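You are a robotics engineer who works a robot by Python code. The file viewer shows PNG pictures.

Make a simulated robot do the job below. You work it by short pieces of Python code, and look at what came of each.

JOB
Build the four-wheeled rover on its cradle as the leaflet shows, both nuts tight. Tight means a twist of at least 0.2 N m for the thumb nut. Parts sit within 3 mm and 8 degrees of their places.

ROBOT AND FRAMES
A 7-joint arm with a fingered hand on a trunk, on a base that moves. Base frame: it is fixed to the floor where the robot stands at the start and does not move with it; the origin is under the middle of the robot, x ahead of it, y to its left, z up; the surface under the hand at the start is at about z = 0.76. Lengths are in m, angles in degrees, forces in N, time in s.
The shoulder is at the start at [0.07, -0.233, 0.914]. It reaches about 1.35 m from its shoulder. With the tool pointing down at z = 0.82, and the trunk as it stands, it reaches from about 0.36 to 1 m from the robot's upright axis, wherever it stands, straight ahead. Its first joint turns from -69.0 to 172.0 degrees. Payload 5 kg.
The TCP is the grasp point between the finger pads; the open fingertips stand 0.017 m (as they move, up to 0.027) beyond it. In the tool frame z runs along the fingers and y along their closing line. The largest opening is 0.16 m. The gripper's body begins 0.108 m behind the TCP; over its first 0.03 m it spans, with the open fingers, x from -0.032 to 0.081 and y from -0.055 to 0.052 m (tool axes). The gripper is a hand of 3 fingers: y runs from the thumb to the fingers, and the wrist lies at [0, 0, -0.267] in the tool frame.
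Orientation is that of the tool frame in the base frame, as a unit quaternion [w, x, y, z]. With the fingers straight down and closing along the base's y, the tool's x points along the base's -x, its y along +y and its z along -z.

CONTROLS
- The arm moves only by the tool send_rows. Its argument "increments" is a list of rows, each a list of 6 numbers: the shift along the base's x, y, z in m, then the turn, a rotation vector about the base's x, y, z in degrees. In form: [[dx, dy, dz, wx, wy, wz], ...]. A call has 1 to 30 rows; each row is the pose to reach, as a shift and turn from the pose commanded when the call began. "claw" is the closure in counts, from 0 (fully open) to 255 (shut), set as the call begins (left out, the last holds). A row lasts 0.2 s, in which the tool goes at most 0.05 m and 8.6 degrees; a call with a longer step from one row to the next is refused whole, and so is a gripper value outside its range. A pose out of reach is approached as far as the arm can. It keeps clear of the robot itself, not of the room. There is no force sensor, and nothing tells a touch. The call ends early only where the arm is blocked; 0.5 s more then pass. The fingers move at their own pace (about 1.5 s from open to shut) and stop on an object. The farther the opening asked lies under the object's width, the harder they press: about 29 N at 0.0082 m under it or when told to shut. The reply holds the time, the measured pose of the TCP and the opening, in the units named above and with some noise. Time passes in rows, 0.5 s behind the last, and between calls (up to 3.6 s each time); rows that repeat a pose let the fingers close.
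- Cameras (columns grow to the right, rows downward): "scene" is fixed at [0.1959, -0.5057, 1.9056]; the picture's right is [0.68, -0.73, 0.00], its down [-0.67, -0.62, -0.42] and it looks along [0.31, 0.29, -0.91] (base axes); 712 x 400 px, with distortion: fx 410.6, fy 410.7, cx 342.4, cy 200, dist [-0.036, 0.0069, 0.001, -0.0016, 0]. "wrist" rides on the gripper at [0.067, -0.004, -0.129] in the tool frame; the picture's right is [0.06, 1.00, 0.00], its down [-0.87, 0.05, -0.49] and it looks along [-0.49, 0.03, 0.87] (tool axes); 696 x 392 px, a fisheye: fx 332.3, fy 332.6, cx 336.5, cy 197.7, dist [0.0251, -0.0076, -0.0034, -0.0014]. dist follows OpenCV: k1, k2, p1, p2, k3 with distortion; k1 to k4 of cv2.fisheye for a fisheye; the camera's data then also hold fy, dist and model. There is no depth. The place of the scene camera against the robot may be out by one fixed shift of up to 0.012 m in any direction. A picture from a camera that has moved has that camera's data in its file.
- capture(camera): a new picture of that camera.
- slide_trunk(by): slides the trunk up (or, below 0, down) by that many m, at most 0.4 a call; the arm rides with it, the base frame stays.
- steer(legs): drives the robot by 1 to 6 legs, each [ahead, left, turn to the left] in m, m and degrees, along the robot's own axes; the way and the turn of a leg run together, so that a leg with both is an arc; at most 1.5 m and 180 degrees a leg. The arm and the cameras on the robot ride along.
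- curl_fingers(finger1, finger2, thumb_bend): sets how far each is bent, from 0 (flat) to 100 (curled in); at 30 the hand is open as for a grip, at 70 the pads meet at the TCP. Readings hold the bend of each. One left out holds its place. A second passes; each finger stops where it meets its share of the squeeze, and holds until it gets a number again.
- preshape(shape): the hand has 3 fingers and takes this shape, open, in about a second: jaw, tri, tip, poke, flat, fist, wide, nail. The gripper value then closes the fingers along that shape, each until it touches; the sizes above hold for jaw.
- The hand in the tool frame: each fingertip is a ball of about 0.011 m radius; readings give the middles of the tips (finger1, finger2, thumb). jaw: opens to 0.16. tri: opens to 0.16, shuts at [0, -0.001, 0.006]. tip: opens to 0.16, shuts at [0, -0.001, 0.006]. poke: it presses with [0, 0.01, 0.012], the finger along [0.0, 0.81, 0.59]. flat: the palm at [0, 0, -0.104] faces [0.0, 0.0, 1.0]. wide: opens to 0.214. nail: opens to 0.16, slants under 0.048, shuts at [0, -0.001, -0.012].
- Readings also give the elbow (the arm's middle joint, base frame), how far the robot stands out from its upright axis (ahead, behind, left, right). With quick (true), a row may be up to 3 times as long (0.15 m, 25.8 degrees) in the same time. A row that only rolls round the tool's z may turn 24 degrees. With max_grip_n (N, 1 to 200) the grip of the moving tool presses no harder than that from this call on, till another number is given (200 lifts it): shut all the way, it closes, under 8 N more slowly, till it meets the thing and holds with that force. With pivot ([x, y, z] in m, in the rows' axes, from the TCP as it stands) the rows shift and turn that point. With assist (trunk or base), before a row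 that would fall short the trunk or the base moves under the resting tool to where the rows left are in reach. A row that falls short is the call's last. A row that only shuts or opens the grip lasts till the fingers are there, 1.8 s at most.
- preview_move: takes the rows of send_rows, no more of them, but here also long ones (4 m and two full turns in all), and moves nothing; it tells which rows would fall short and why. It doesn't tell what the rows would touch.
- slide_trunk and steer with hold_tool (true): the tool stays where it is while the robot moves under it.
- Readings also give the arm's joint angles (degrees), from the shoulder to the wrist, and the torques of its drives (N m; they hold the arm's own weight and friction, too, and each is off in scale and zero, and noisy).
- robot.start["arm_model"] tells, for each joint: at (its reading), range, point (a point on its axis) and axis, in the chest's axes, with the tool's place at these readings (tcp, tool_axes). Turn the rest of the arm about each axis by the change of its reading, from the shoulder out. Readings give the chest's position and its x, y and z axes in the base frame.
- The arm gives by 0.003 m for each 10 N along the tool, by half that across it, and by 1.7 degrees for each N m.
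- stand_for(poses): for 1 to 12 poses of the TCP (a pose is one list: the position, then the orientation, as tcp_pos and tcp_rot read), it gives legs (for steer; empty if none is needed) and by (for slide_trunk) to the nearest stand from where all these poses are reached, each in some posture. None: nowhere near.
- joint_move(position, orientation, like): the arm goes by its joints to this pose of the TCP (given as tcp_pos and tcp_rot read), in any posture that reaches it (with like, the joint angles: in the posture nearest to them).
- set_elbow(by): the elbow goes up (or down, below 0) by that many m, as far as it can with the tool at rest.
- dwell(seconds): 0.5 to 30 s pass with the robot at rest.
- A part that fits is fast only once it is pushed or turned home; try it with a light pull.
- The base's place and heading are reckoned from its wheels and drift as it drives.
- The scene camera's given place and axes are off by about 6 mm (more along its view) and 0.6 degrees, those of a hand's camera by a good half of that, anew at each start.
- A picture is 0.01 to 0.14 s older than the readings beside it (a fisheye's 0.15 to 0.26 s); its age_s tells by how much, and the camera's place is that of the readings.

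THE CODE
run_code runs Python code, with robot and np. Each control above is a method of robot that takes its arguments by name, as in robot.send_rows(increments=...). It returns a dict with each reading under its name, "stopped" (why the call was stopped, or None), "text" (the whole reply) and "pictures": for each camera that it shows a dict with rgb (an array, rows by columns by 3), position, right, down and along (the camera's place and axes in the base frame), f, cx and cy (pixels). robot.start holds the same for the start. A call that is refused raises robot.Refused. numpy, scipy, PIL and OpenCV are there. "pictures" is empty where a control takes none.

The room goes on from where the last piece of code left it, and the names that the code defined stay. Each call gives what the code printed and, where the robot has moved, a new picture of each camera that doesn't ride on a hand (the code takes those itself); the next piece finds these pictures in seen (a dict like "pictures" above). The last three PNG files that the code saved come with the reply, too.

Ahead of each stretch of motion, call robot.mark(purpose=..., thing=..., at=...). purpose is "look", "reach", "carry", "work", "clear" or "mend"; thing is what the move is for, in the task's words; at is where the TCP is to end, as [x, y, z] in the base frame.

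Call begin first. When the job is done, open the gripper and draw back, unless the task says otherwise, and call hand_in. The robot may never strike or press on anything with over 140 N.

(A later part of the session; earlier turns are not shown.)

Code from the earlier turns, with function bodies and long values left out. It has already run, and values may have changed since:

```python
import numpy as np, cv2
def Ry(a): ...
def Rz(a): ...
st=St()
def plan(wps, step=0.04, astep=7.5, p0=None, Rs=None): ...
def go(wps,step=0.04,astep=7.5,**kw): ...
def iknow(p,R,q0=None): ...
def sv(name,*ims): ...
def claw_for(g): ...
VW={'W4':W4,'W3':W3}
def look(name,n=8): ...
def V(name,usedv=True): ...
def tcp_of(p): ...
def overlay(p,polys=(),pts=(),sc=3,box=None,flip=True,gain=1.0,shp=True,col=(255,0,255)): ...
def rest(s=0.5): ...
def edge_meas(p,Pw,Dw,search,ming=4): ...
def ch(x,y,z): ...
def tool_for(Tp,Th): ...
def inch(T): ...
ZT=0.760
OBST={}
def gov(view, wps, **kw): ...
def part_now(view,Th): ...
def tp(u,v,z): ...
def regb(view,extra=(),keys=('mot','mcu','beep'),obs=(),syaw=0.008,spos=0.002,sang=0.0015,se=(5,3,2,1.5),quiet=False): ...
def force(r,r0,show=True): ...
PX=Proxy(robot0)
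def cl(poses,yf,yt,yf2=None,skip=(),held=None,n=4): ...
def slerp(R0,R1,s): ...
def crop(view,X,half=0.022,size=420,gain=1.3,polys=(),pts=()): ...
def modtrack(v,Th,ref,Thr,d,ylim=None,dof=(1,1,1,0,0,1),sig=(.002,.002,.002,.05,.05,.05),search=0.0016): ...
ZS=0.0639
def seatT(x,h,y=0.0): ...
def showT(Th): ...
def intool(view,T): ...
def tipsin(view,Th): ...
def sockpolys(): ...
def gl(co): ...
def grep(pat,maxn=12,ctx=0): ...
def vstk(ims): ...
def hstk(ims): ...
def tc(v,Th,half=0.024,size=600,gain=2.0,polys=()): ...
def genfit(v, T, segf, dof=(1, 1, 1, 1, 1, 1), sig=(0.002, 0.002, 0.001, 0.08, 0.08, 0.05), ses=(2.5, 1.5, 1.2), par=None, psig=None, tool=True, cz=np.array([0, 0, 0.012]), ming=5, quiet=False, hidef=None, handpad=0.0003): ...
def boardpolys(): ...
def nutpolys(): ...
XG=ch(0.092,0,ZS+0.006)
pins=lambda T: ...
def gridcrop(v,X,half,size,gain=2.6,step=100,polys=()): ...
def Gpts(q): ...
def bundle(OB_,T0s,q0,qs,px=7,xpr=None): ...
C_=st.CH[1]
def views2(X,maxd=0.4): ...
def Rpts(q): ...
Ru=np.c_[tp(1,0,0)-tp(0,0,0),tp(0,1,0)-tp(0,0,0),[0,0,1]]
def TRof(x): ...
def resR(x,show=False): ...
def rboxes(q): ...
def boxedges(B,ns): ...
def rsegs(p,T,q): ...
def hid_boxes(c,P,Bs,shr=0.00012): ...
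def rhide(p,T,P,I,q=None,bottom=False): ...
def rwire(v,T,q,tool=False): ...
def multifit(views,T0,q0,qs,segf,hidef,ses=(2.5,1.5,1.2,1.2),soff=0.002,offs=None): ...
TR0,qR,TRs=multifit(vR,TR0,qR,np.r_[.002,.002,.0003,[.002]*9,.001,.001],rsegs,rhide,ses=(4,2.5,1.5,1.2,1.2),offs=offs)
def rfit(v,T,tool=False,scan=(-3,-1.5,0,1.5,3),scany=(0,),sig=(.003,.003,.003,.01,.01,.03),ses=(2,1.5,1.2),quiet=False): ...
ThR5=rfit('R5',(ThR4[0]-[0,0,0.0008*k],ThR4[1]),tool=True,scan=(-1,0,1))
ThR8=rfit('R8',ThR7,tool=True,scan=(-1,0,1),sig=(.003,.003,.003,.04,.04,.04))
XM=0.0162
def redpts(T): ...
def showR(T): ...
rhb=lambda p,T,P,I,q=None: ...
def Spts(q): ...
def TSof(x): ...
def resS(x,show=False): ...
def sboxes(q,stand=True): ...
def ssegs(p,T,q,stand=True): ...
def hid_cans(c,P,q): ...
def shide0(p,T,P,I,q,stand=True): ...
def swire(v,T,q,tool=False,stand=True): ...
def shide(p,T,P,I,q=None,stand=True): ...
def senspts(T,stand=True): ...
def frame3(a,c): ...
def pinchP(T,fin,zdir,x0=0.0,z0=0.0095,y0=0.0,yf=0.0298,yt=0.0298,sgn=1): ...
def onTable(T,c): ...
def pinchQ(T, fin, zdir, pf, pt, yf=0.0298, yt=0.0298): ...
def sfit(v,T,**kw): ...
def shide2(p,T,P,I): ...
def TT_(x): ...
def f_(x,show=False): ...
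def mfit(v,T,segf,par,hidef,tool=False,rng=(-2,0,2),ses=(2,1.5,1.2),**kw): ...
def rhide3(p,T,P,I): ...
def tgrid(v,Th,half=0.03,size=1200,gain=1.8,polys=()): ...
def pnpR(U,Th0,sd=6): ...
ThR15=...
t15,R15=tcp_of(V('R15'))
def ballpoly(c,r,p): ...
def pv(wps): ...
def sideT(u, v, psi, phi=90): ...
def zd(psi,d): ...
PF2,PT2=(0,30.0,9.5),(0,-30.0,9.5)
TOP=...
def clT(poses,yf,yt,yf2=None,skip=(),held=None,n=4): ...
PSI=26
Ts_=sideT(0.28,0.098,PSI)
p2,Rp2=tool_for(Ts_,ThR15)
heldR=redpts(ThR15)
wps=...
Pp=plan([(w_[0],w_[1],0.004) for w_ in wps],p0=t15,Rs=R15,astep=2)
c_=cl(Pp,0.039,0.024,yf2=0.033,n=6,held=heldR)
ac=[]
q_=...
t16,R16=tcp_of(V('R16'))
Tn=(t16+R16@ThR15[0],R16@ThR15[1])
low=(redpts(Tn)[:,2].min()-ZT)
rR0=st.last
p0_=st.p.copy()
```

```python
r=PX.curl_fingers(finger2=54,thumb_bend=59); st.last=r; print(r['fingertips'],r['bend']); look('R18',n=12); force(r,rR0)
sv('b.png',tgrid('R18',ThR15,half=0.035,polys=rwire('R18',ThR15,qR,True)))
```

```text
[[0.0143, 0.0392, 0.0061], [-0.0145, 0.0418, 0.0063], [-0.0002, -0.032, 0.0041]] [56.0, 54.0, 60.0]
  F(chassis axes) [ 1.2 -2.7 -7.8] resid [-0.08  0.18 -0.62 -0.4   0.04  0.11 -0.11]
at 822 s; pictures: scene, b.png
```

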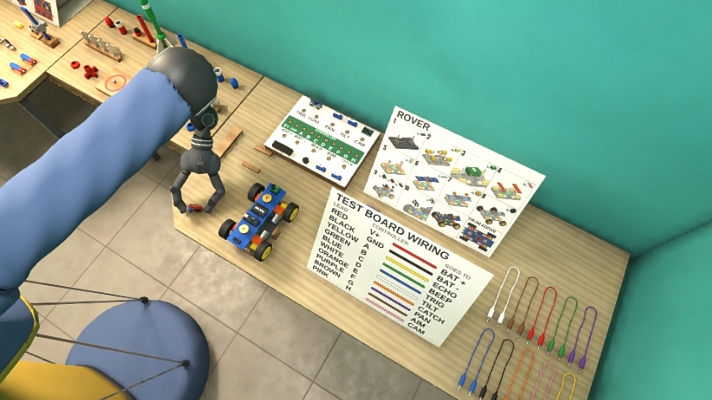

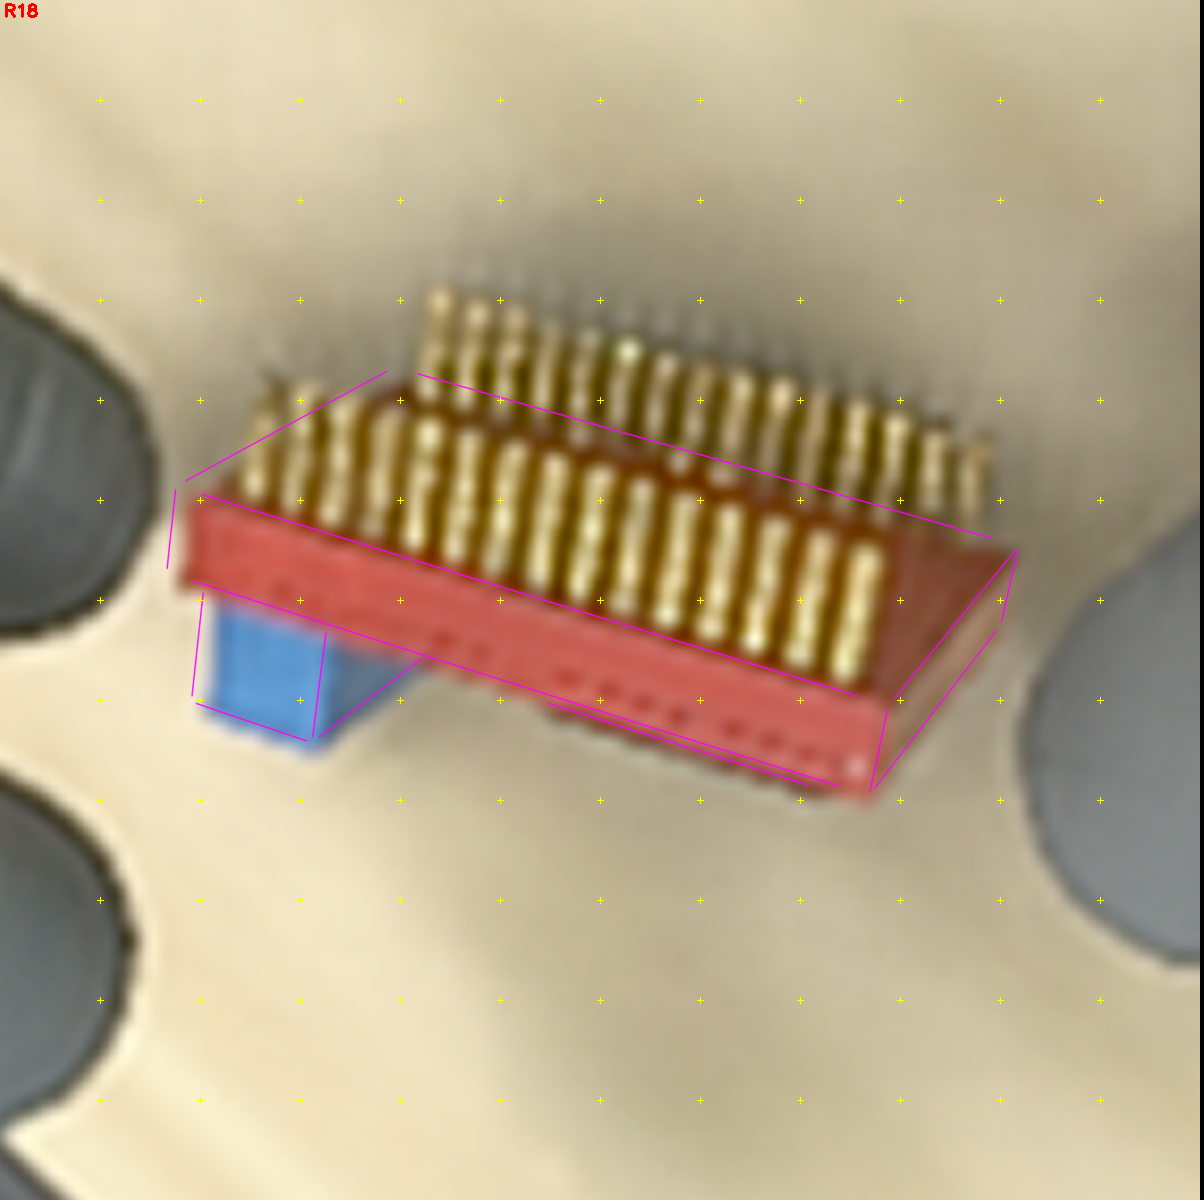

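```python
ThR18=pnpR(dict(bpp=(195,492),spp=(180,590),bpm=(892,703),spm=(875,803),bmm=(1018,550),p2=(868,550),q1=(255,495),q2=(845,682),p3=(440,295),p4=(982,440),tpp=(203,715),tpm=(318,758)),ThR15)
t18,R18=tcp_of(V('R18')); Tn=(t18+R18@ThR18[0],R18@ThR18[1]); showR(Tn); print('thumb tip height',(t18+R18@np.array(VW['R18']['rd']['fingertips'][2]))[2]-ZT)
yv=Ru.T@Tn[1][:,1]; psi=np.degrees(np.arctan2(-yv[0],yv[1])); Rs_=Ru@Rz(psi)@Ry(-90); cen=Tn[0]+Tn[1]@[0,0,0.0095]; cen[2]=ZT+0.014; TRs2=(cen-Rs_@[0,0,0.0095],Rs_); print(psi)
OBST['red']=redpts(TRs2)
PF2,PT2=(0.5,30.0,9.5),(1.0,-30.0,9.5); DD=70
def swing(d,up,back=0.0,w=1.0):
    pa,Ra=pinchQ(TRs2,1,zd(psi,d),PF2,PT2); pb,Rb=pinchQ(TRs2,2,zd(psi,d),PF2,PT2); R_=slerp(Rb,Ra,w); p_=pb+(pa-pb)*w
    return (p_+[0,0,up]-R_[:,2]*back,R_)
w0=[(t18+[0,0,0.006],None,0.006)]
wps=[(t18+[0,0,0.022]+0.003*R18[:,1],slerp(R18,swing(-45,0,0,0)[1],0.5),0.016),swing(-25,0.034,0,0.15),swing(5,0.036,0,0.5),swing(35,0.034,0,0.85),swing(55,0.028,0.003,1),swing(DD,0.016,0.012,1)]
Pp=plan([(w_[0],w_[1],0.002) for w_ in w0+wps],p0=t18,Rs=R18,astep=2)
c0=clT(Pp[2:5],0.039,0.033,yf2=0.042); c_=clT(Pp[4:],0.042,0.043,n=5); print(c0,c_,pv(w0+wps),len(plan(wps,p0=t18,Rs=R18)))
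if c_[0][1]>3 and 'every row is in reach' in pv(w0+wps):
    PX.mark(purpose='mend',thing='red motor driver module, gripped anew from its top side',at=swing(DD,0)[0].tolist())
    e18=t18-VW['R18']['cmd_p']; E18=R18@VW['R18']['cmd_R'].T; print(np.round(e18*1000,1))
    gov('R18',w0); gov('R18',wps,claw=claw_for(0.062)); rest(); look('R19',n=12); rR0=st.last; print(st.last['fingertips'],st.last['joint angles'],st.last['elbow'])
    sv('a.png',overlay(V('R19'),rwire('R19',TRs2,qR),sc=2,gain=1.2))
```

```text
[[-10, 8], [-3, -7], [-1, 7], [-2, -6], [1, 3], [4, 2], [1, 7], [3, -5], [2, 2], [-1, 0], [0, -3], [5, -7]] [ 0.4  0.1  0.7 10.2 10.8  6.1]
origin [0.2895 0.1057 0.7734] axes(u,v,z) x [ 0.002 -0.005  1.   ] y [-0.446  0.895  0.005] z [-0.895 -0.446 -0.001]
{'tmp': [261.8, 114.2, 2.5], 'tmm': [265.4, 107.1, 2.4], 'tpp': [261.8, 114.1, 24.5], 'tpm': [265.4, 107.0, 24.4], 'hmm': [280.4, 83.6, 3.6], 'hpm': [280.5, 83.5, 16.1], 'spm': [288.2, 81.4, 27.3], 'spp': [269.5, 119.0, 27.5], 'smm': [288.1, 81.6, -0.7], 'endP': [271.7, 120.2, 13.5], 'endM': [290.4, 82.6, 13.3]}
thumb tip height 0.014106482004281107
26.48571246472963
[('red', 4.7, 'f2tip'), ('top', 7.9, 'thtip'), ('wRL', 74.2, 'thprox'), ('rest', 84.5, 'palm')] [('red', 5.9, 'f2tip'), ('top', 9.3, 'thtip'), ('wFL', 25.9, 'thprox'), ('motNL', 43.2, 'thprox'), ('walls', 49.7, 'thprox')] every row is in reach 21
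[0.7 1.9 0.1]
t 823.1 tcp [0.2631, 0.1451, 0.7935] err mm [3.3 0.  1.3] deg [0.3 0.1 0.1] gap 0.0605 stopped None
t 828.1 tcp [0.2477, 0.1411, 0.8042] err mm [ 2.6 -1.5  0.7] deg [-0.2  0.4 -0.1] gap 0.061 stopped None
[[0.015, 0.0405, 0.0059], [-0.0152, 0.0423, 0.0067], [-0.0005, -0.0421, 0.0047]] [46.0, 53.8, -123.1, 127.4, 65.9, -30.1, -43.1] [0.1251, -0.4215, 1.1067]
at 829 s; pictures: scene, a.png
```

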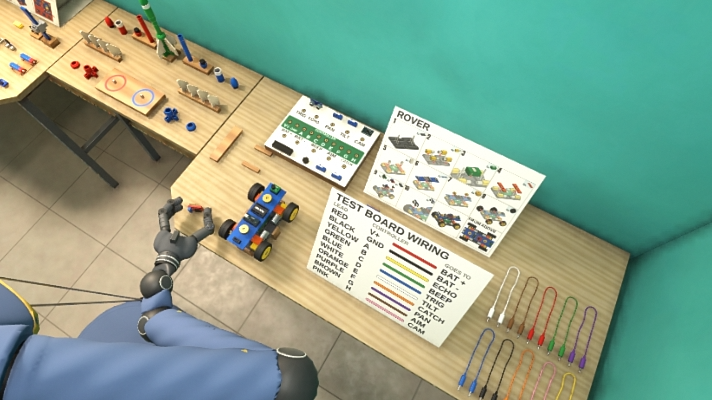

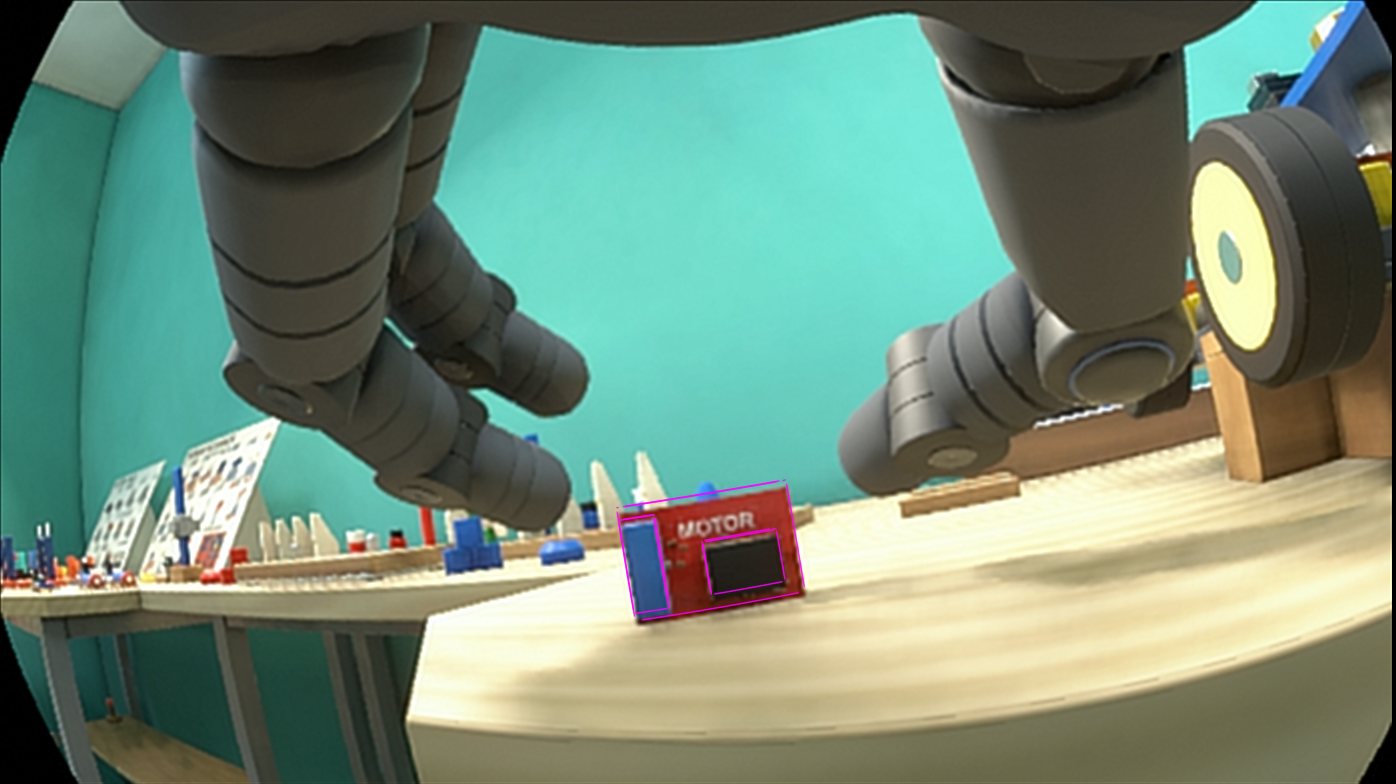

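```python
TR19=mfit('R19',TRs2,rsegs,qR,rhide,rng=(-2,0,2),sig=(.003,.003,.003,.02,.01,.01)); showR(TR19); print(np.round(TRs2[1].T@(TR19[0]-TRs2[0])*1000,1))
ThR=intool('R19',TR19); tipsin('R19',ThR)
sv('a.png',hstk([crop('R19',TR19[0]+TR19[1]@[0,0,.012],0.03,700,gain=1.8,polys=pp) for pp in((),rwire('R19',TR19,qR))]))
t19,R19=tcp_of(V('R19'))
PF2,PT2=(-1.5,30.0,9.0),(2.5,-30.0,9.7)
p3,Rp3=pinchQ(TR19,1,R19[:,2],PF2,PT2,yf=0.032,yt=0.0265); Th2=(Rp3.T@(TR19[0]-p3),Rp3.T@TR19[1])
p4,Rp4=tool_for(seatT(XM,-0.0069),Th2); print(inch((p4,Rp4)),C_.T@Rp4[:,2])
for y2 in (0.045,0.055,0.065,0.075): print(y2,cl([(p4,Rp4)],0.032,0.0265,yf2=y2,n=5))
```

```text
fit R19 n 174 / 448 d [-0.   0.  -0.   0.  -7.6 -0.2] sd [0.04 0.04 0.25 7.46 7.34 2.55] edges [-0.02, None, None, 0.14, None, None, -0.11, None, None, 0.18, None, None, -0.66, None, 0.13, 0.49, None, None, -0.35, None, None, 0.12, None, -0.61, -0.32, None, None, None, None, -0.51, 0.43, None, None, -0.21, None, 0.93]
origin [0.2914 0.1064 0.7725] axes(u,v,z) x [-0.016 -0.008  1.   ] y [-0.452  0.892 -0.   ] z [-0.892 -0.451 -0.018]
{'tmp': [263.8, 114.9, 1.1], 'tmm': [267.4, 107.7, 1.1], 'tpp': [263.4, 114.7, 23.1], 'tpm': [267.1, 107.6, 23.1], 'hmm': [282.6, 84.3, 2.4], 'hpm': [282.4, 84.2, 15.0], 'spm': [289.9, 82.2, 26.3], 'spp': [271.0, 119.6, 26.3], 'smm': [290.4, 82.4, -1.7], 'endP': [273.4, 120.9, 12.3], 'endM': [292.4, 83.4, 12.3]}
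[-1.5 -0.1 -2. ]
  in tool [19.  -1.2 34.1] yaw -13.6 up [20.3 -5.3]
  tips in part [[23.0, 39.8, 21.0], [50.4, 34.3, 9.4], [19.4, -44.1, 24.2]]
(array([25.1, -4. , 69.1]), array([-174.2 ,  -20.68,  168.16])) [-0.36455271 -0.02686496 -0.93079514]
0.045 [('sock', -1.9, 'thtip'), ('pcb', -1.3, 'f2tip'), ('wRL', 12.0, 'f2tip'), ('barF', 14.0, 'f2tip'), ('nutF', 15.2, 'f2tip')]
0.055 [('sock', -1.9, 'thtip'), ('pcb', -0.2, 'f1tip'), ('wRL', 6.1, 'f2tip'), ('barF', 13.1, 'f2tip'), ('nano', 16.2, 'f1tip')]
0.065 [('sock', -1.9, 'thtip'), ('pcb', -0.2, 'f1tip'), ('wRL', 4.1, 'f2tip'), ('barF', 14.4, 'f2tip'), ('nano', 16.2, 'f1tip')]
0.075 [('sock', -1.9, 'thtip'), ('pcb', -0.2, 'f1tip'), ('wRL', 2.5, 'f2tip'), ('nano', 16.2, 'f1tip'), ('barF', 19.1, 'f2tip')]
at 829 s; pictures: a.png
```

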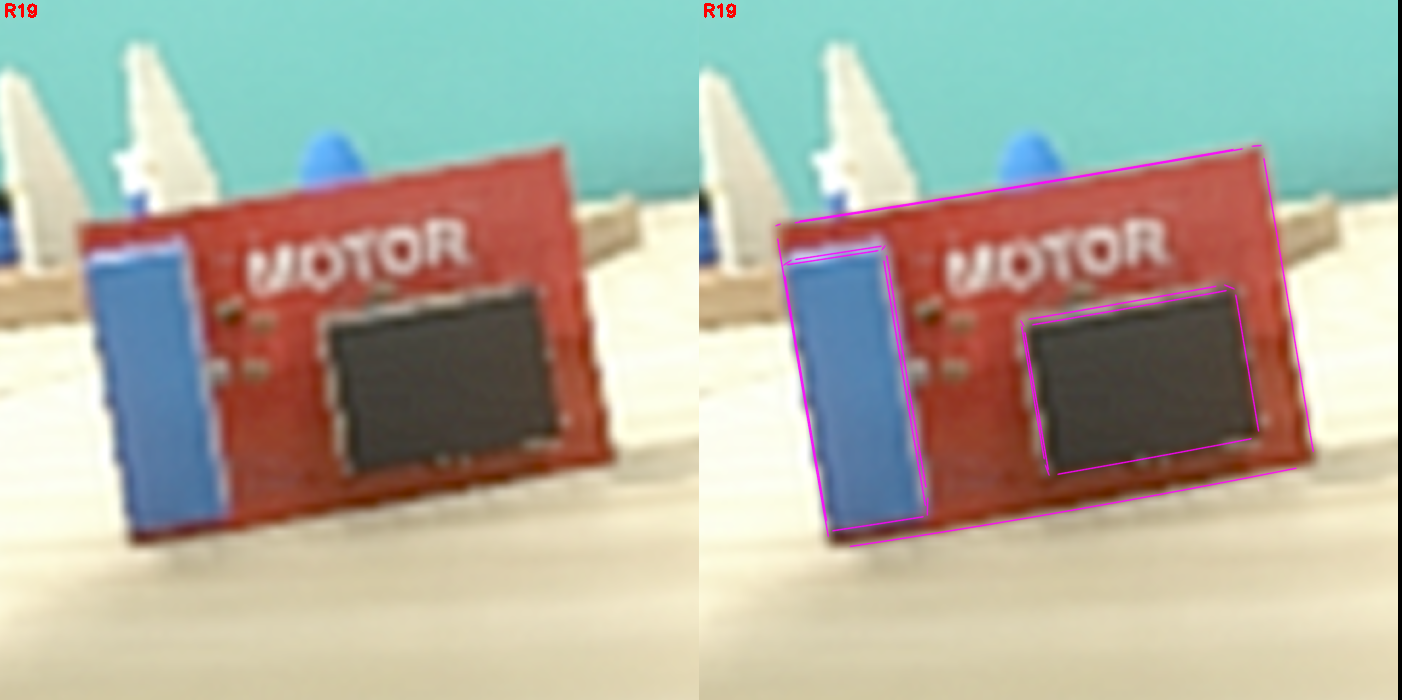

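```python
TR19=(TR19[0]+TR19[1]@[0,0,0.0095]-slerp(TR19[1],TRs2[1],0.5)@[0,0,0.0095],slerp(TR19[1],TRs2[1],0.5))
OBST['red']=redpts(TR19)
PF2,PT2=(-1.5,30.0,11.5),(2.5,-30.0,10.5)
p3,Rp3=pinchQ(TR19,1,R19[:,2],PF2,PT2,yf=0.032,yt=0.0265)
wps=[(p3+[0,0,0.009]-Rp3[:,2]*0.005,Rp3,0.006),(p3+[0,0,0.003],Rp3,0.004)]
c_=clT(plan([(w_[0],w_[1],0.001) for w_ in wps],p0=t19,Rs=R19,astep=1),0.0395,0.036,yf2=0.053,n=5); print(c_,pv(wps))
if c_[0][1]>3 and 'every row is in reach' in pv(wps):
    r=PX.curl_fingers(finger1=56,finger2=49,thumb_bend=58); st.last=r; print(r['fingertips'],r['bend'])
    gov('R19',wps); rest(); look('R20',n=12); force(st.last,rR0); rR0=st.last
    TR20=mfit('R20',TR19,rsegs,qR,rhide,rng=(-2,0,2),sig=(.003,.003,.003,.005,.005,.005)); showR(TR20); ThR=intool('R20',TR20); tipsin('R20',ThR)
    cl2=np.array([[.015,.032,.0065],[0,-.0265,.005]]); print('closed now',np.round((cl2-ThR[0])@ThR[1]*1000,1))
    sv('a.png',overlay(V('R20'),rwire('R20',TR20,qR),sc=2,gain=1.2))
```

```text
[('top', 4.5, 'f1tip'), ('red', 6.0, 'f1tip'), ('wFL', 28.1, 'thprox'), ('motNL', 45.5, 'thprox'), ('walls', 52.0, 'thprox')] every row is in reach
[[0.0149, 0.0399, 0.0054], [-0.0155, 0.0521, 0.0059], [0.0004, -0.0376, 0.0053]] [56.0, 49.0, 57.0]
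t 831.0 tcp [0.2568, 0.1476, 0.7844] err mm [ 2.  -1.4 -1.4] deg [0.1 0.2 0.2] gap 0.0633 stopped None
  F(chassis axes) [-1.1 -1.   0.6] resid [ 0.93  0.84  0.43  0.34 -0.11 -0.05  0.03]
 fit R20 n 175 / 448 d [ 0.  -0.  -0.1  0.4 -3.9 -0. ] sd [0.03 0.04 0.26 4.46 4.2  2.03] edges [0.0, None, None, 0.05, None, None, -0.45, None, None, 0.24, None, None, None, None, 0.22, 0.25, None, -0.69, -0.21, None, None, -0.3, None, None, -0.34, None, -0.45, 0.05, None, 0.88, 0.02, None, 0.23, -0.08, None, -0.01]
origin [0.2908 0.1063 0.7741] axes(u,v,z) x [-0.016 -0.007  1.   ] y [-0.45   0.893 -0.001] z [-0.893 -0.45  -0.018]
{'tmp': [263.3, 114.8, 2.7], 'tmm': [266.9, 107.6, 2.7], 'tpp': [262.9, 114.6, 24.7], 'tpm': [266.5, 107.5, 24.7], 'hmm': [282.0, 84.2, 4.0], 'hpm': [281.8, 84.1, 16.5], 'spm': [289.3, 82.0, 27.9], 'spp': [270.4, 119.5, 27.8], 'smm': [289.8, 82.2, -0.1], 'endP': [272.9, 120.8, 13.9], 'endM': [291.8, 83.2, 13.9]}
  in tool [ 5.3  2.7 16.6] yaw -10.7 up [20.4 -3.5]
  tips in part [[1.7, 38.3, 11.6], [31.5, 44.7, -0.5], [1.6, -40.6, 11.3]]
closed now [[ -0.2  30.5  11.1]
 [  4.  -29.7  10.7]]
at 832 s; pictures: scene, a.png
```

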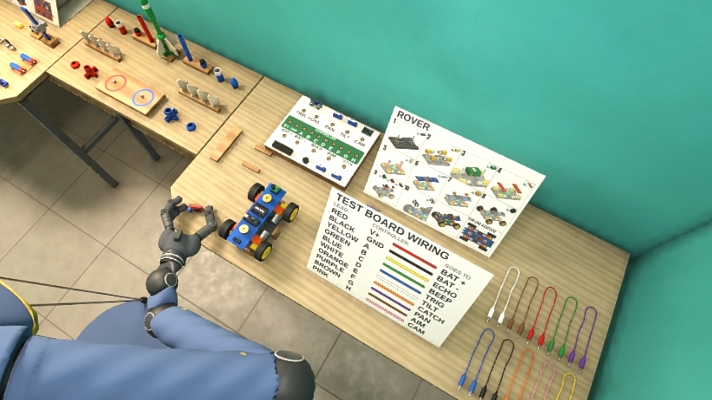

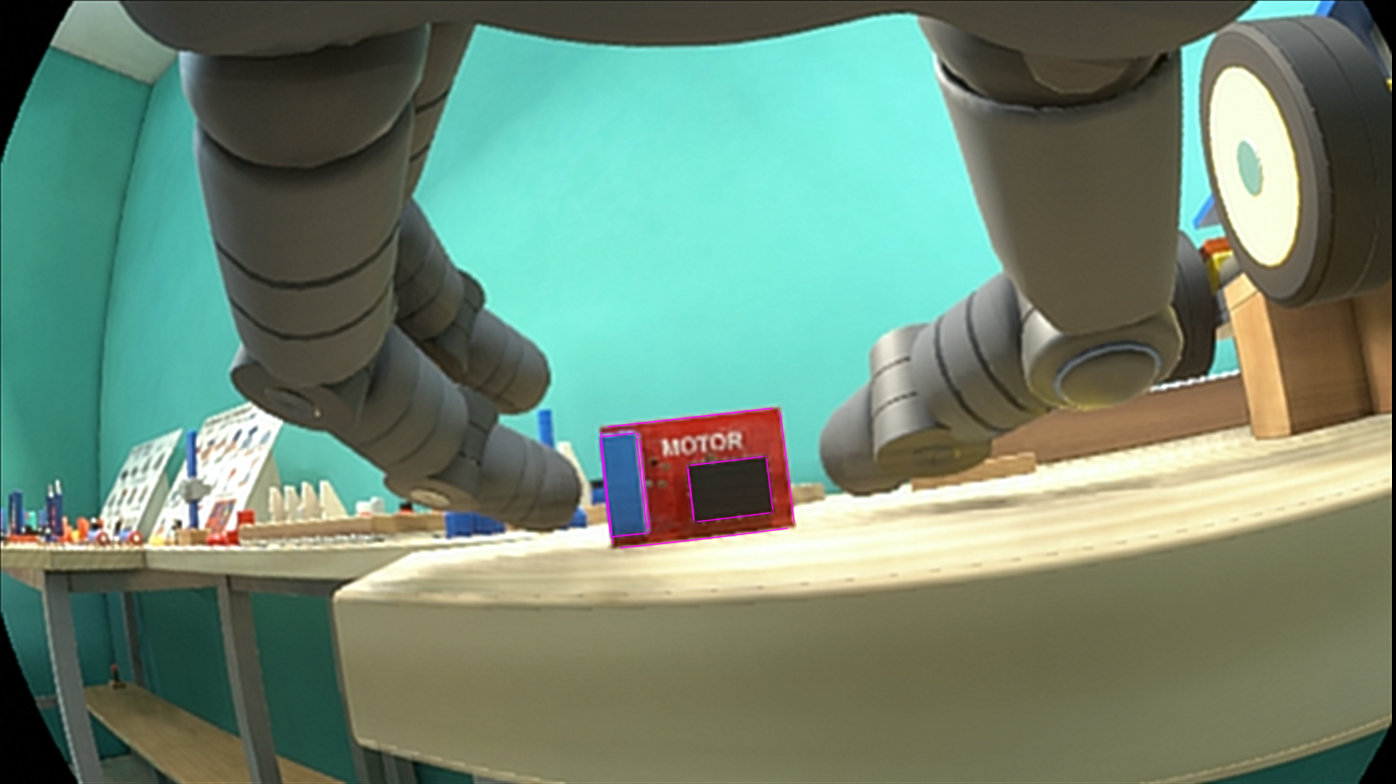

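```python
go([(st.p+[0,0,-0.0013]-TR20[1][:,2]*0.0003,None)],quiet=True); force(st.last,rR0)
r=PX.curl_fingers(finger1=64,thumb_bend=62); st.last=r; print(r['fingertips'],r['bend']); rest(0.5); look('R21',n=12); force(st.last,rR0); print(st.last['fingertips'],st.last['bend'])
ThR21=mfit('R21',(ThR[0]+ThR[1]@[0.0013,0,0],ThR[1]),rsegs,qR,rhide,tool=True,rng=(-3,-1.5,0,1.5,3),sig=(.003,.003,.003,.05,.05,.05)); showT(ThR21); tipsin('R21',ThR21)
sv('a.png',tc('R21',ThR21,half=0.05,size=1200,gain=1.6,polys=rwire('R21',ThR21,qR,True))[250:950])
```

```text
F(chassis axes) [ 0.8  0.4 -0.5] resid [ 0.03 -0.19 -0.06  0.05  0.02 -0.02 -0.03]
[[0.0138, 0.03, 0.0084], [-0.0155, 0.0521, 0.0059], [-0.0005, -0.0286, 0.0054]] [60.0, 49.0, 61.0]
  F(chassis axes) [ 1.   0.9 -1.1] resid [-0.75 -0.59 -0.08 -0.08  0.07 -0.   -0.03]
[[0.0143, 0.0312, 0.0082], [-0.0155, 0.0521, 0.0059], [0.0003, -0.0265, 0.0044]] [59.0, 49.0, 62.0]
 fit R21 n 147 / 448 d [ 0.  -0.  -0.  -4.1  0.6 -0.1] sd [ 0.03  0.06  0.3  12.64  7.41  2.18] edges [-0.05, None, None, 0.11, None, None, -0.62, None, None, 0.09, None, None, None, None, 0.12, 0.03, None, -0.67, -0.34, None, None, -0.18, None, -0.34, -0.35, None, -0.99, -0.03, None, None, -0.23, None, None, -0.02, None, None]
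  in tool [ 4.1  3.1 14.7] yaw -12.5 up [21.  -1.6]
  tips in part [[-1.2, 29.2, 9.1], [30.9, 43.6, -0.3], [1.2, -30.3, 9.1]]
at 834 s; pictures: scene, a.png
```

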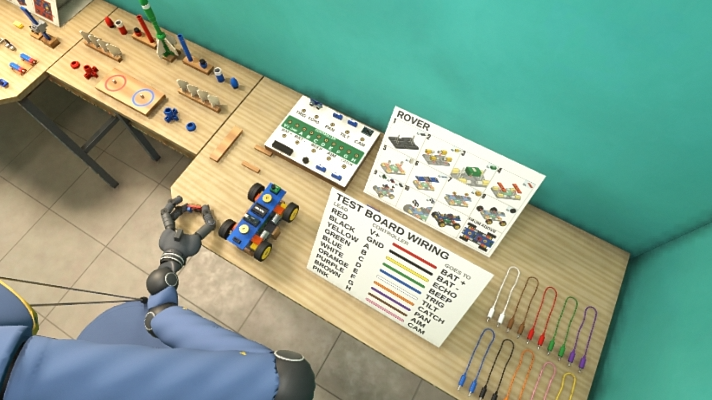

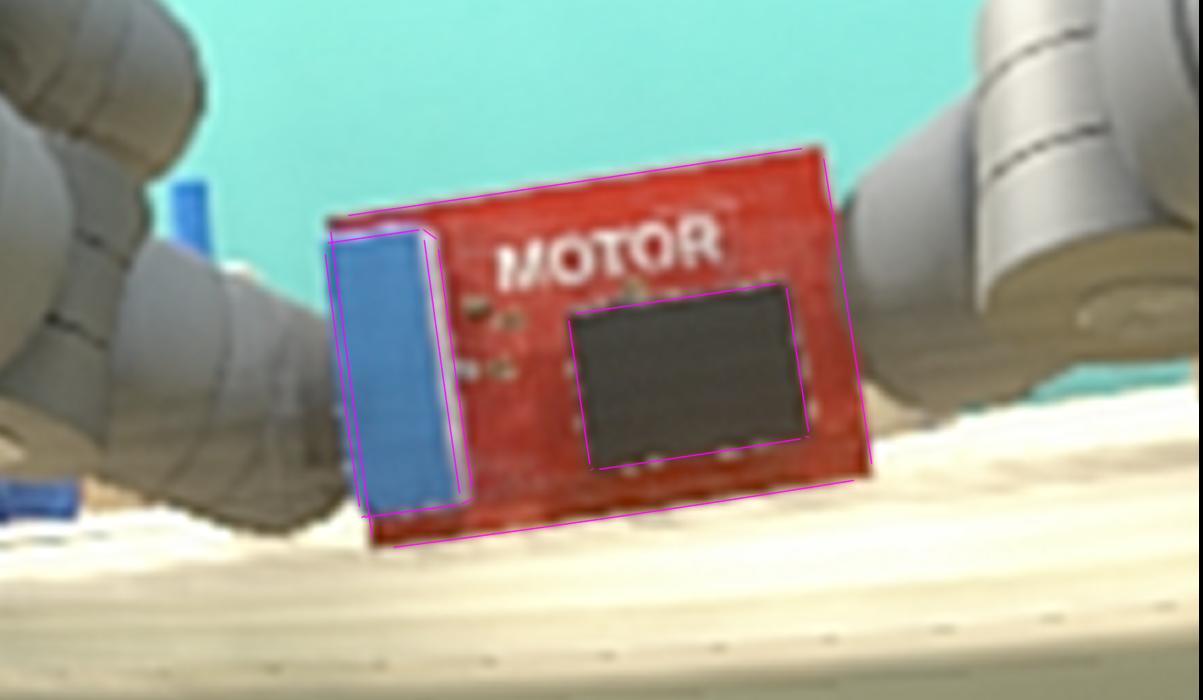

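```python
OBST.pop('red',None); heldR=redpts(ThR21); t21,R21=tcp_of(V('R21'))
Tg=(ch(XM,0,ZS+0.012),st.CH[1]@Rz(-1.5)); pm,Rm_=tool_for(Tg,ThR21)
wA=[(t21+[0,0,0.004],None,0.002),(t21+[0,0,0.025],slerp(R21,Rm_,0.03),0.012),(tp(0.29,0.085,0.85),slerp(R21,Rm_,0.3),0.025),(tp(0.32,0.03,0.89),slerp(R21,Rm_,0.68),0.025)]
wB=[(pm+Ru@[-0.005,0.035,0.018],slerp(R21,Rm_,0.96),0.03),(pm,Rm_,0.016)]
Pp=plan([(w_[0],w_[1],0.004) for w_ in wA+wB],p0=t21,Rs=R21,astep=2)
c_=clT(Pp[3:],0.031,0.0265,yf2=0.052,n=6,held=heldR); print(c_)
q_=None; ac=[]
for p_,R_ in Pp[::5]+[Pp[-1]]:
    q_,ok,a_=iknow(p_,R_,q_); ac.append((bool(ok),float(a_)))
print(ac,q_,len(plan(wA+wB,p0=t21,Rs=R21)),pv(wA+wB))
if c_[0][1]>3 and min(a for o,a in ac)>0.05 and 'every row is in reach' in pv(wA+wB):
    PX.mark(purpose='carry',thing='red motor driver module to the MOTOR socket',at=pm.tolist())
    gov('R21',wA); look('R22',n=4); print(st.last['fingertips'],st.last['joint angles'],st.last['elbow'])
    q_=None; ac=[]
    for p_,R_ in plan([(w_[0],w_[1],0.01) for w_ in wB],astep=3): q_,ok,a_=iknow(p_,R_,q_); ac.append((bool(ok),float(a_)))
    print(ac,q_)
    sv('a.png',tc('R22',ThR21,half=0.05,size=1200,gain=1.6,polys=rwire('R22',ThR21,qR,True))[250:950])
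```

```text
[('sock', 10.7, 'thtip'), ('top', 13.7, 'held'), ('pcb', 14.4, 'f2tip'), ('nutF', 15.8, 'held'), ('nano', 16.8, 'held'), ('studs', 24.4, 'held')]
[(True, 0.201), (True, 0.2), (True, 0.216), (True, 0.246), (True, 0.279), (True, 0.283), (True, 0.281), (True, 0.287), (True, 0.276), (True, 0.255), (True, 0.234), (True, 0.213), (True, 0.193), (True, 0.174), (True, 0.154), (True, 0.133), (True, 0.125)] [ 102.   44. -128.  100.  -70.   23.   65.] 20 every row is in reach
t 837.1 tcp [0.3069, 0.0909, 0.8906] err mm [ 1.1 -0.6 -1.5] deg [-0.  -0.3  0. ] gap 0.0446 stopped None
[[0.0143, 0.0312, 0.0082], [-0.0155, 0.0521, 0.0059], [-0.0001, -0.0259, 0.0039]] [98.2, 48.8, -118.7, 127.6, -59.3, -14.6, 79.2] [0.2679, -0.357, 1.4065]
[(True, 0.276), (True, 0.265), (True, 0.255), (True, 0.244), (True, 0.234), (True, 0.224), (True, 0.214), (True, 0.204), (True, 0.194), (True, 0.185), (True, 0.175), (True, 0.166), (True, 0.156), (True, 0.145), (True, 0.135), (True, 0.125)] [ 103.   45. -128.  101.  -70.   23.   65.]
at 837 s; pictures: scene, a.png
```

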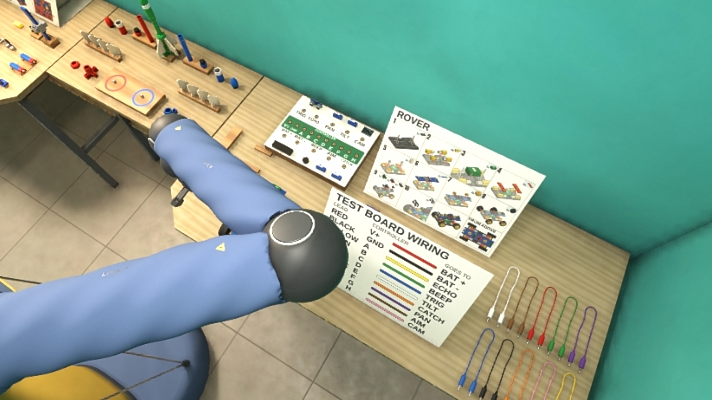

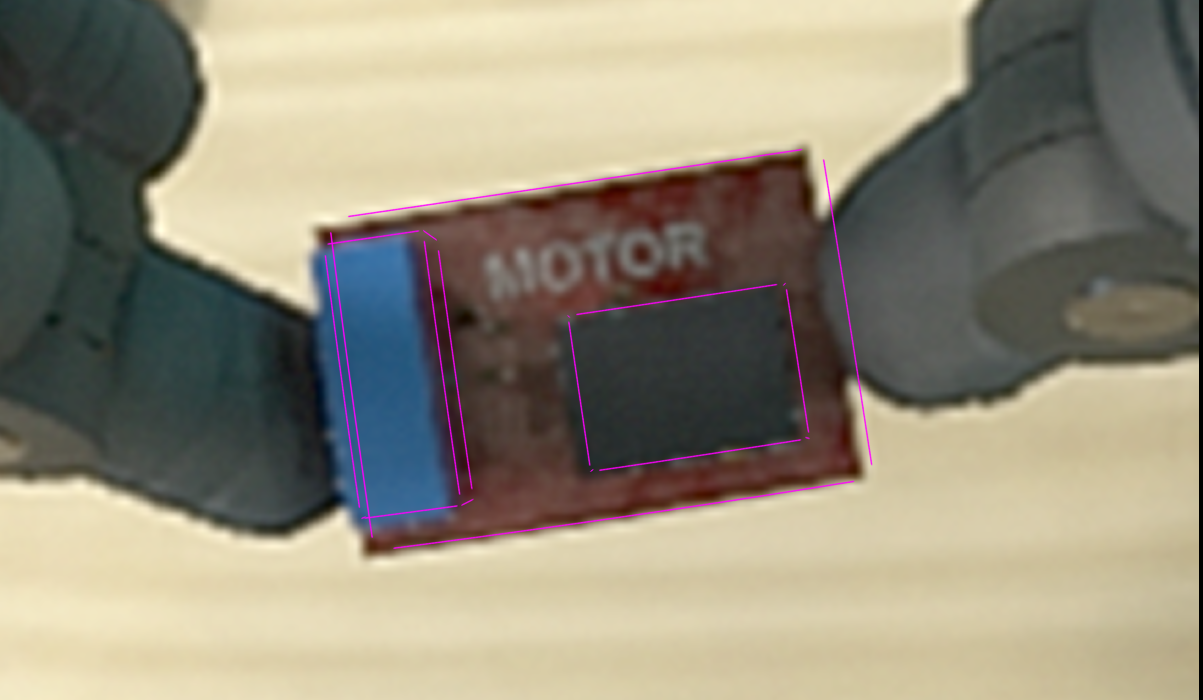

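```python
look('R22',n=12)
SGH=(.003,.003,.003,.05,.05,.05)
ThR22=mfit('R22',ThR21,rsegs,qR,rhide,tool=True,rng=(-1.5,0,1.5),sig=SGH); showT(ThR22); tipsin('R22',ThR22)
pm,Rm_=tool_for((ch(XM,0,ZS+0.010),st.CH[1]@Rz(-1.5)),ThR22); t22,R22=tcp_of(V('R22'))
wB=[(pm+Ru@[-0.005,0.035,0.018],slerp(R22,Rm_,0.88),0.03),(pm,Rm_,0.014)]
c_=cl(plan([(w_[0],w_[1],0.003) for w_ in wB],p0=t22,Rs=R22,astep=2),0.032,0.026,yf2=0.052,n=5,held=redpts(ThR22)); print(c_)
if c_[0][1]>5 and 'every row is in reach' in pv(wB):
    gov('R22',wB); rest(); look('R23',n=16); rR0=st.last; print(st.last['fingertips'],st.last['joint angles'])
    ThR23=mfit('R23',ThR22,rsegs,qR,rhide,tool=True,rng=(-1,0,1),sig=SGH); showT(ThR23); tipsin('R23',ThR23)
    Tw=part_now('R23',ThR23); regb('R23',[redpts(Tw)],keys=('beep','mcu'),x0=st.rx['R1'],se=(5,3,2,1.5,1.2)); Tw=part_now('R23',ThR23)
    sv('a.png',overlay(V('R23'),sockpolys()+nutpolys()+boardpolys()+rwire('R23',Tw,qR),sc=2,gain=1.2))
```

```text
fit R22 n 133 / 448 d [ -0.   -0.   -0.2   0.5 -10.8   1.1] sd [ 0.03  0.06  0.3  13.14  8.87  2.31] edges [-0.22, None, None, 0.08, None, None, -0.27, None, None, 0.09, None, None, None, None, 0.06, -0.34, None, 0.28, -0.05, None, None, -0.2, None, 0.43, 0.02, None, -0.6, -0.34, None, 1.05, -0.51, None, -0.36, 0.0, None, None]
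  in tool [ 4.4  4.1 15.1] yaw -13.6 up [21.1 -1.2]
  tips in part [[-0.5, 28.1, 9.5], [31.9, 42.1, 0.2], [1.6, -30.9, 9.4]]
[('sock', 9.2, 'thtip'), ('pcb', 12.2, 'f2tip'), ('nutF', 15.0, 'held'), ('nano', 16.0, 'held'), ('studs', 23.9, 'held')]
t 838.9 tcp [0.3776, -0.0372, 0.8862] err mm [ 0.8 -0.6 -2.4] deg [0.  0.3 0.2] gap 0.0446 stopped None
[[0.0143, 0.0312, 0.0082], [-0.0155, 0.0521, 0.0059], [-0.0001, -0.0259, 0.0039]] [99.4, 46.6, -122.5, 100.3, -74.2, 21.3, 64.6]
 fit R23 n 150 / 448 d [-0.   0.   0.   2.1 -1.8 -0.2] sd [ 0.03  0.06  0.24 11.44  7.03  2.15] edges [0.19, None, None, -0.08, None, None, 0.27, None, None, -0.11, None, None, None, None, -0.13, 0.02, None, None, 0.17, None, 0.44, 0.13, None, None, -0.05, None, -0.74, -0.33, None, None, -0.38, None, None, -0.19, None, None]
  in tool [ 5.5  3.9 12. ] yaw -13.7 up [21.6 -1.9]
  tips in part [[-0.5, 28.4, 6.0], [31.8, 42.2, -3.8], [1.6, -30.7, 6.4]]
 part in chassis (array([14.7, -0.3, 78.1]), array([ 0.68,  0.02, -1.3 ]))
 regb R23 n 305 / 380 med 0.2 dv [-0.5 -0.3 -2.3] [ 0.07 -0.34  0.04  1.53]
 part in chassis (array([15.1, -0.2, 75.7]), array([ 0.67, -0.33,  0.27]))
at 839 s; pictures: scene, a.png
```

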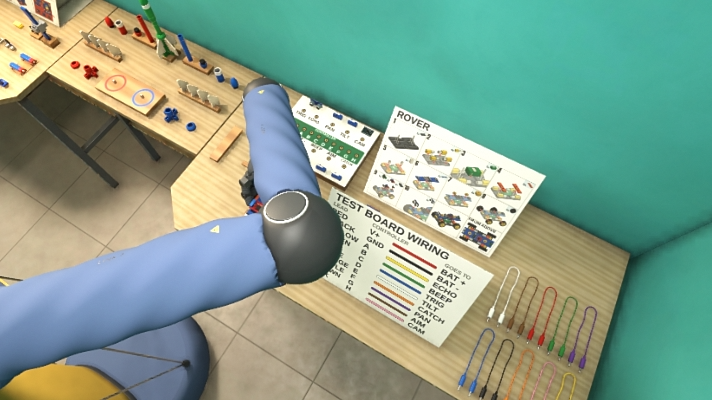

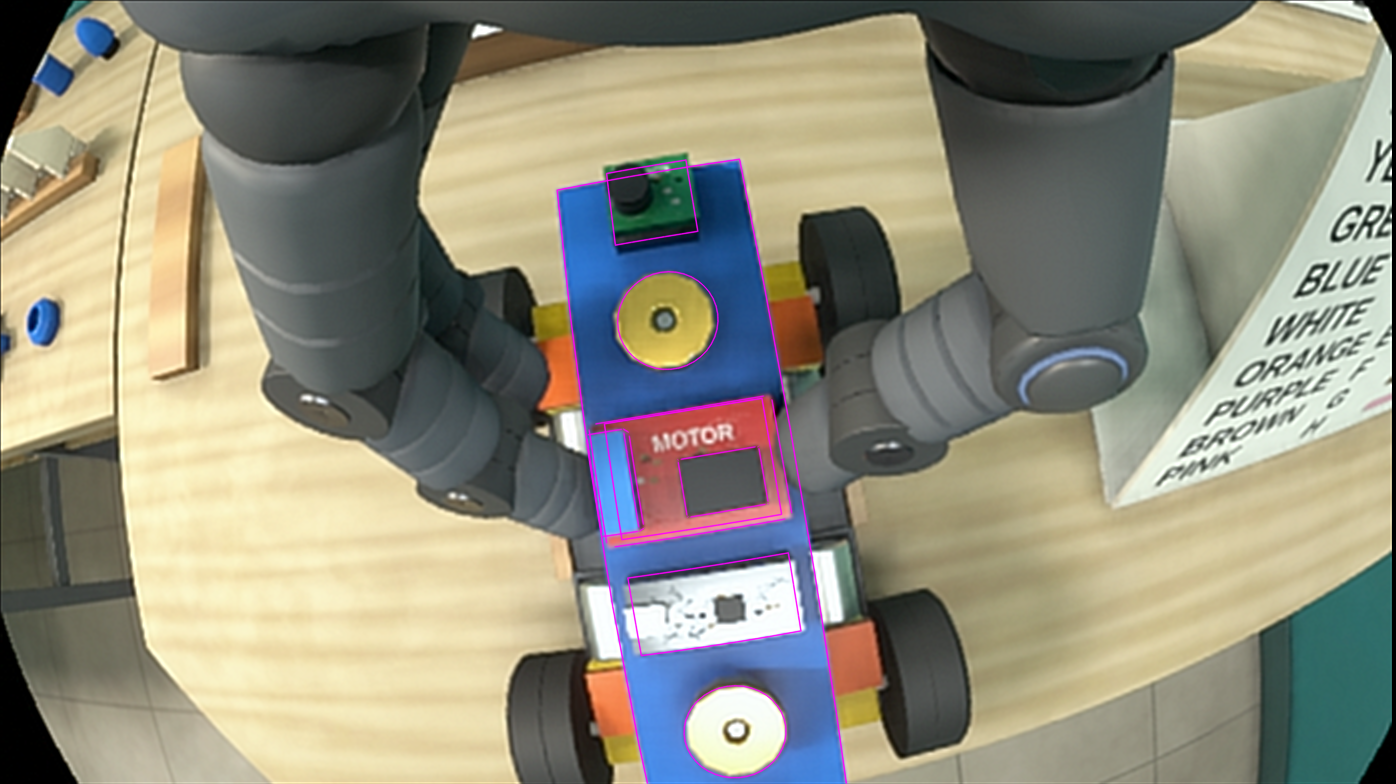

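```python
sv('a.png',vstk([hstk([tc(v,ThR22,half=0.033,size=700,gain=1.6) for v in vs_]) for vs_ in(('R21','R22'),('R23','R5'))]))
_em=edge_meas
def em_lin(p,Pw,Dw,search,ming=4):
    q=dict(p); q['rgb']=255*(p['rgb'].astype(float)/255)**st.gam; return _em(q,Pw,Dw,search,ming=ming*0.6)
for g in (1.0,2.2):
    st.gam=g; edge_meas=em_lin
    for v,T_ in(('R5',ThR5),('R8',ThR8),('R21',ThR21),('R22',ThR22),('R23',ThR23)):
        T2,_=genfit(v,T_,rsegs,par=qR,hidef=rhide,sig=SGH,ses=(1.5,1.2,1.2),quiet=True); print(g,v,end=''); showT(T2)
edge_meas=_em
for v in('R21','R22','R23'):
    T2=modtrack(v,ThR22,'R22',ThR22,np.array([.028,.042,.007,.005]),(-0.02,0.011))
```

```text
1.0 R5  in tool [ 0.  -0.4 17.2] yaw -0.4 up [-0.2 -1.3]
1.0 R8  in tool [-0.8  0.6 17.3] yaw 2.0 up [ 0.  -2.6]
1.0 R21  in tool [ 4.1  3.2 14.6] yaw -12.5 up [21.  -1.6]
1.0 R22  in tool [ 4.5  4.1 15.1] yaw -13.6 up [20.8 -1.6]
1.0 R23  in tool [ 5.5  3.9 12. ] yaw -13.7 up [21.6 -1.9]
2.2 R5  in tool [ 0.  -0.3 16.9] yaw -0.5 up [-0.2 -2.4]
2.2 R8  in tool [-1.   0.2 17.3] yaw 2.2 up [ 0.2 -2.3]
2.2 R21  in tool [ 5.4  3.2 12.4] yaw -12.4 up [19.5 -2.3]
2.2 R22  in tool [ 5.3  4.1 12.9] yaw -13.6 up [21.  -2.8]
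2.2 R23  in tool [ 4.6  4.  13.9] yaw -13.6 up [22.2 -2. ]
 track R21 cost 149.9 d [  0.33  -0.98  -0.21 -17.21] sd [0.08 0.08 0.85 6.85]
  in tool [ 3.8  3.2 15.1] yaw -12.6 up [21.1 -1.2]
 track R22 cost 0.0 d [ 0. -0.  0.  0.] sd [0.06 0.05 0.6  4.35]
  in tool [ 4.4  4.1 15.1] yaw -13.6 up [21.1 -1.2]
 track R23 cost 125.9 d [-0.05 -0.05 -0.25  0.06] sd [0.08 0.08 0.84 7.95]
  in tool [ 4.3  4.  15.4] yaw -13.6 up [21.1 -1.2]
at 839 s; pictures: a.png
```

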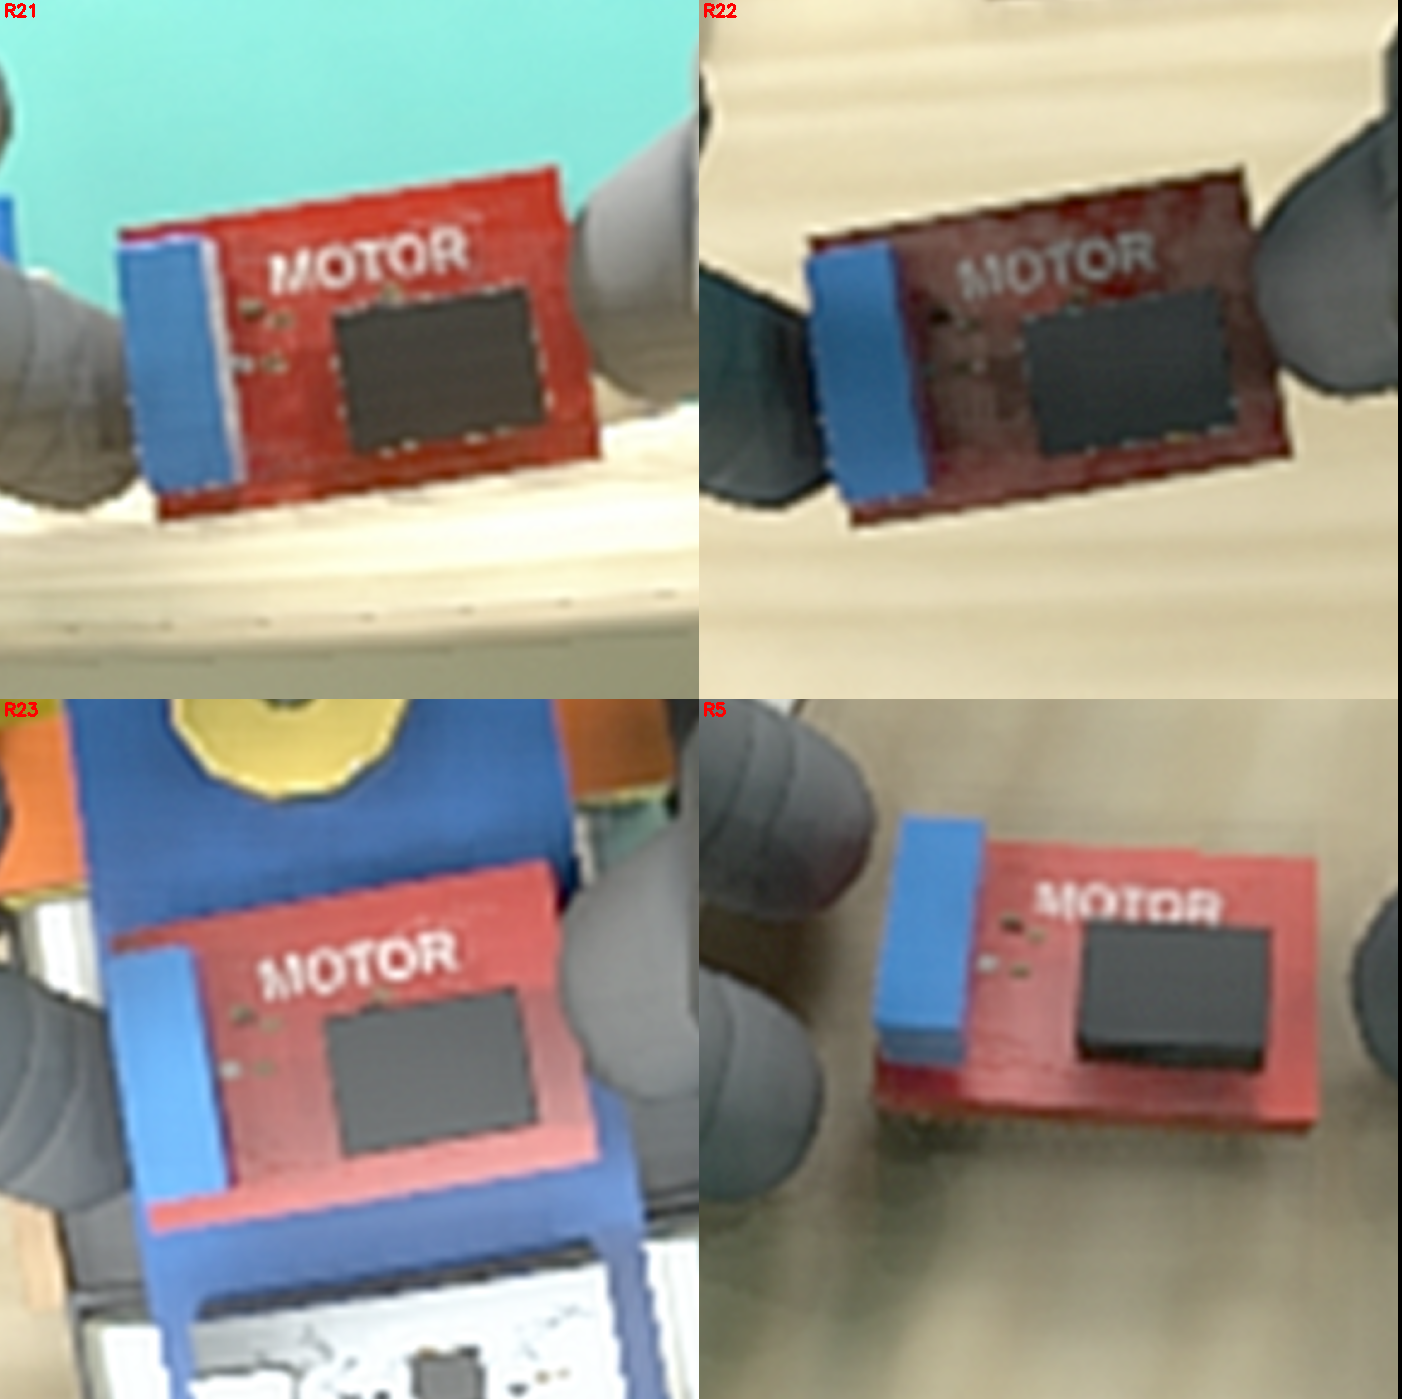

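```python
grep(r"look\('Q(1[4-9]|2[0-6])b?'")
XN=ch(-0.019,0,0.068)
vs_=['Q17','Q18','Q19','Q20','Q21','Q22','Q23','Q24']
sv('a.png',vstk([hstk([crop(v,XN,0.032,370,gain=2.0) for v in vs_[i:i+4]]) for i in(0,4)]+[hstk([crop(v,XG,0.024,370,gain=2.0) for v in('G9','G10','G11','G12')])]))
```

```text
392 r=send(P[:3]); look('Q14',n=4)
392     r=send(P[3:]); rest(); look('Q15')
395 r=gov('Q15',[(pa,Ra,0.006),(pb,Rb,0.004)]); rest(); look('Q16'); rH=st.last
396 r=gov('Q16',[(pa,None,0.002),(pb,None,0.0018)]); rest(); look('Q17'); force(st.last,rH)
397 look('Q17b',n=24); st.dv['Q17b']=st.dv['Q17']; st.rx['Q17b']=st.rx['Q17']
399 r=go([(st.p+C@[-0.0012,-0.0002,0.0005],None)]); rest(); look('Q18',n=16); force(st.last,rH)
404 rest(); look('Q19',n=16); force(st.last,rH)
407 r=gov('Q19',wps); rest(); look('Q20',n=16); rP=st.last
408 r=go([(st.p+st.CH[1]@[0.0005,0.0005,-0.008],None,0.002)]); rest(); look('Q21',n=12); force(st.last,rP)
411 look('Q21b',n=16); st.dv['Q21b']=st.dv['Q21']; st.rx['Q21b']=st.rx['Q21']
414 r=go([(st.p+st.CH[1]@[-0.0006,-0.0015,-0.004],None,0.0016)]); rest(); look('Q22',n=12); force(st.last,rP)
417 r=go([(st.p+st.CH[1]@[0.0,-0.002,-0.0045],None,0.0017)]); rest(); look('Q23',n=12); force(st.last,rP)
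at 839 s; pictures: a.png
```

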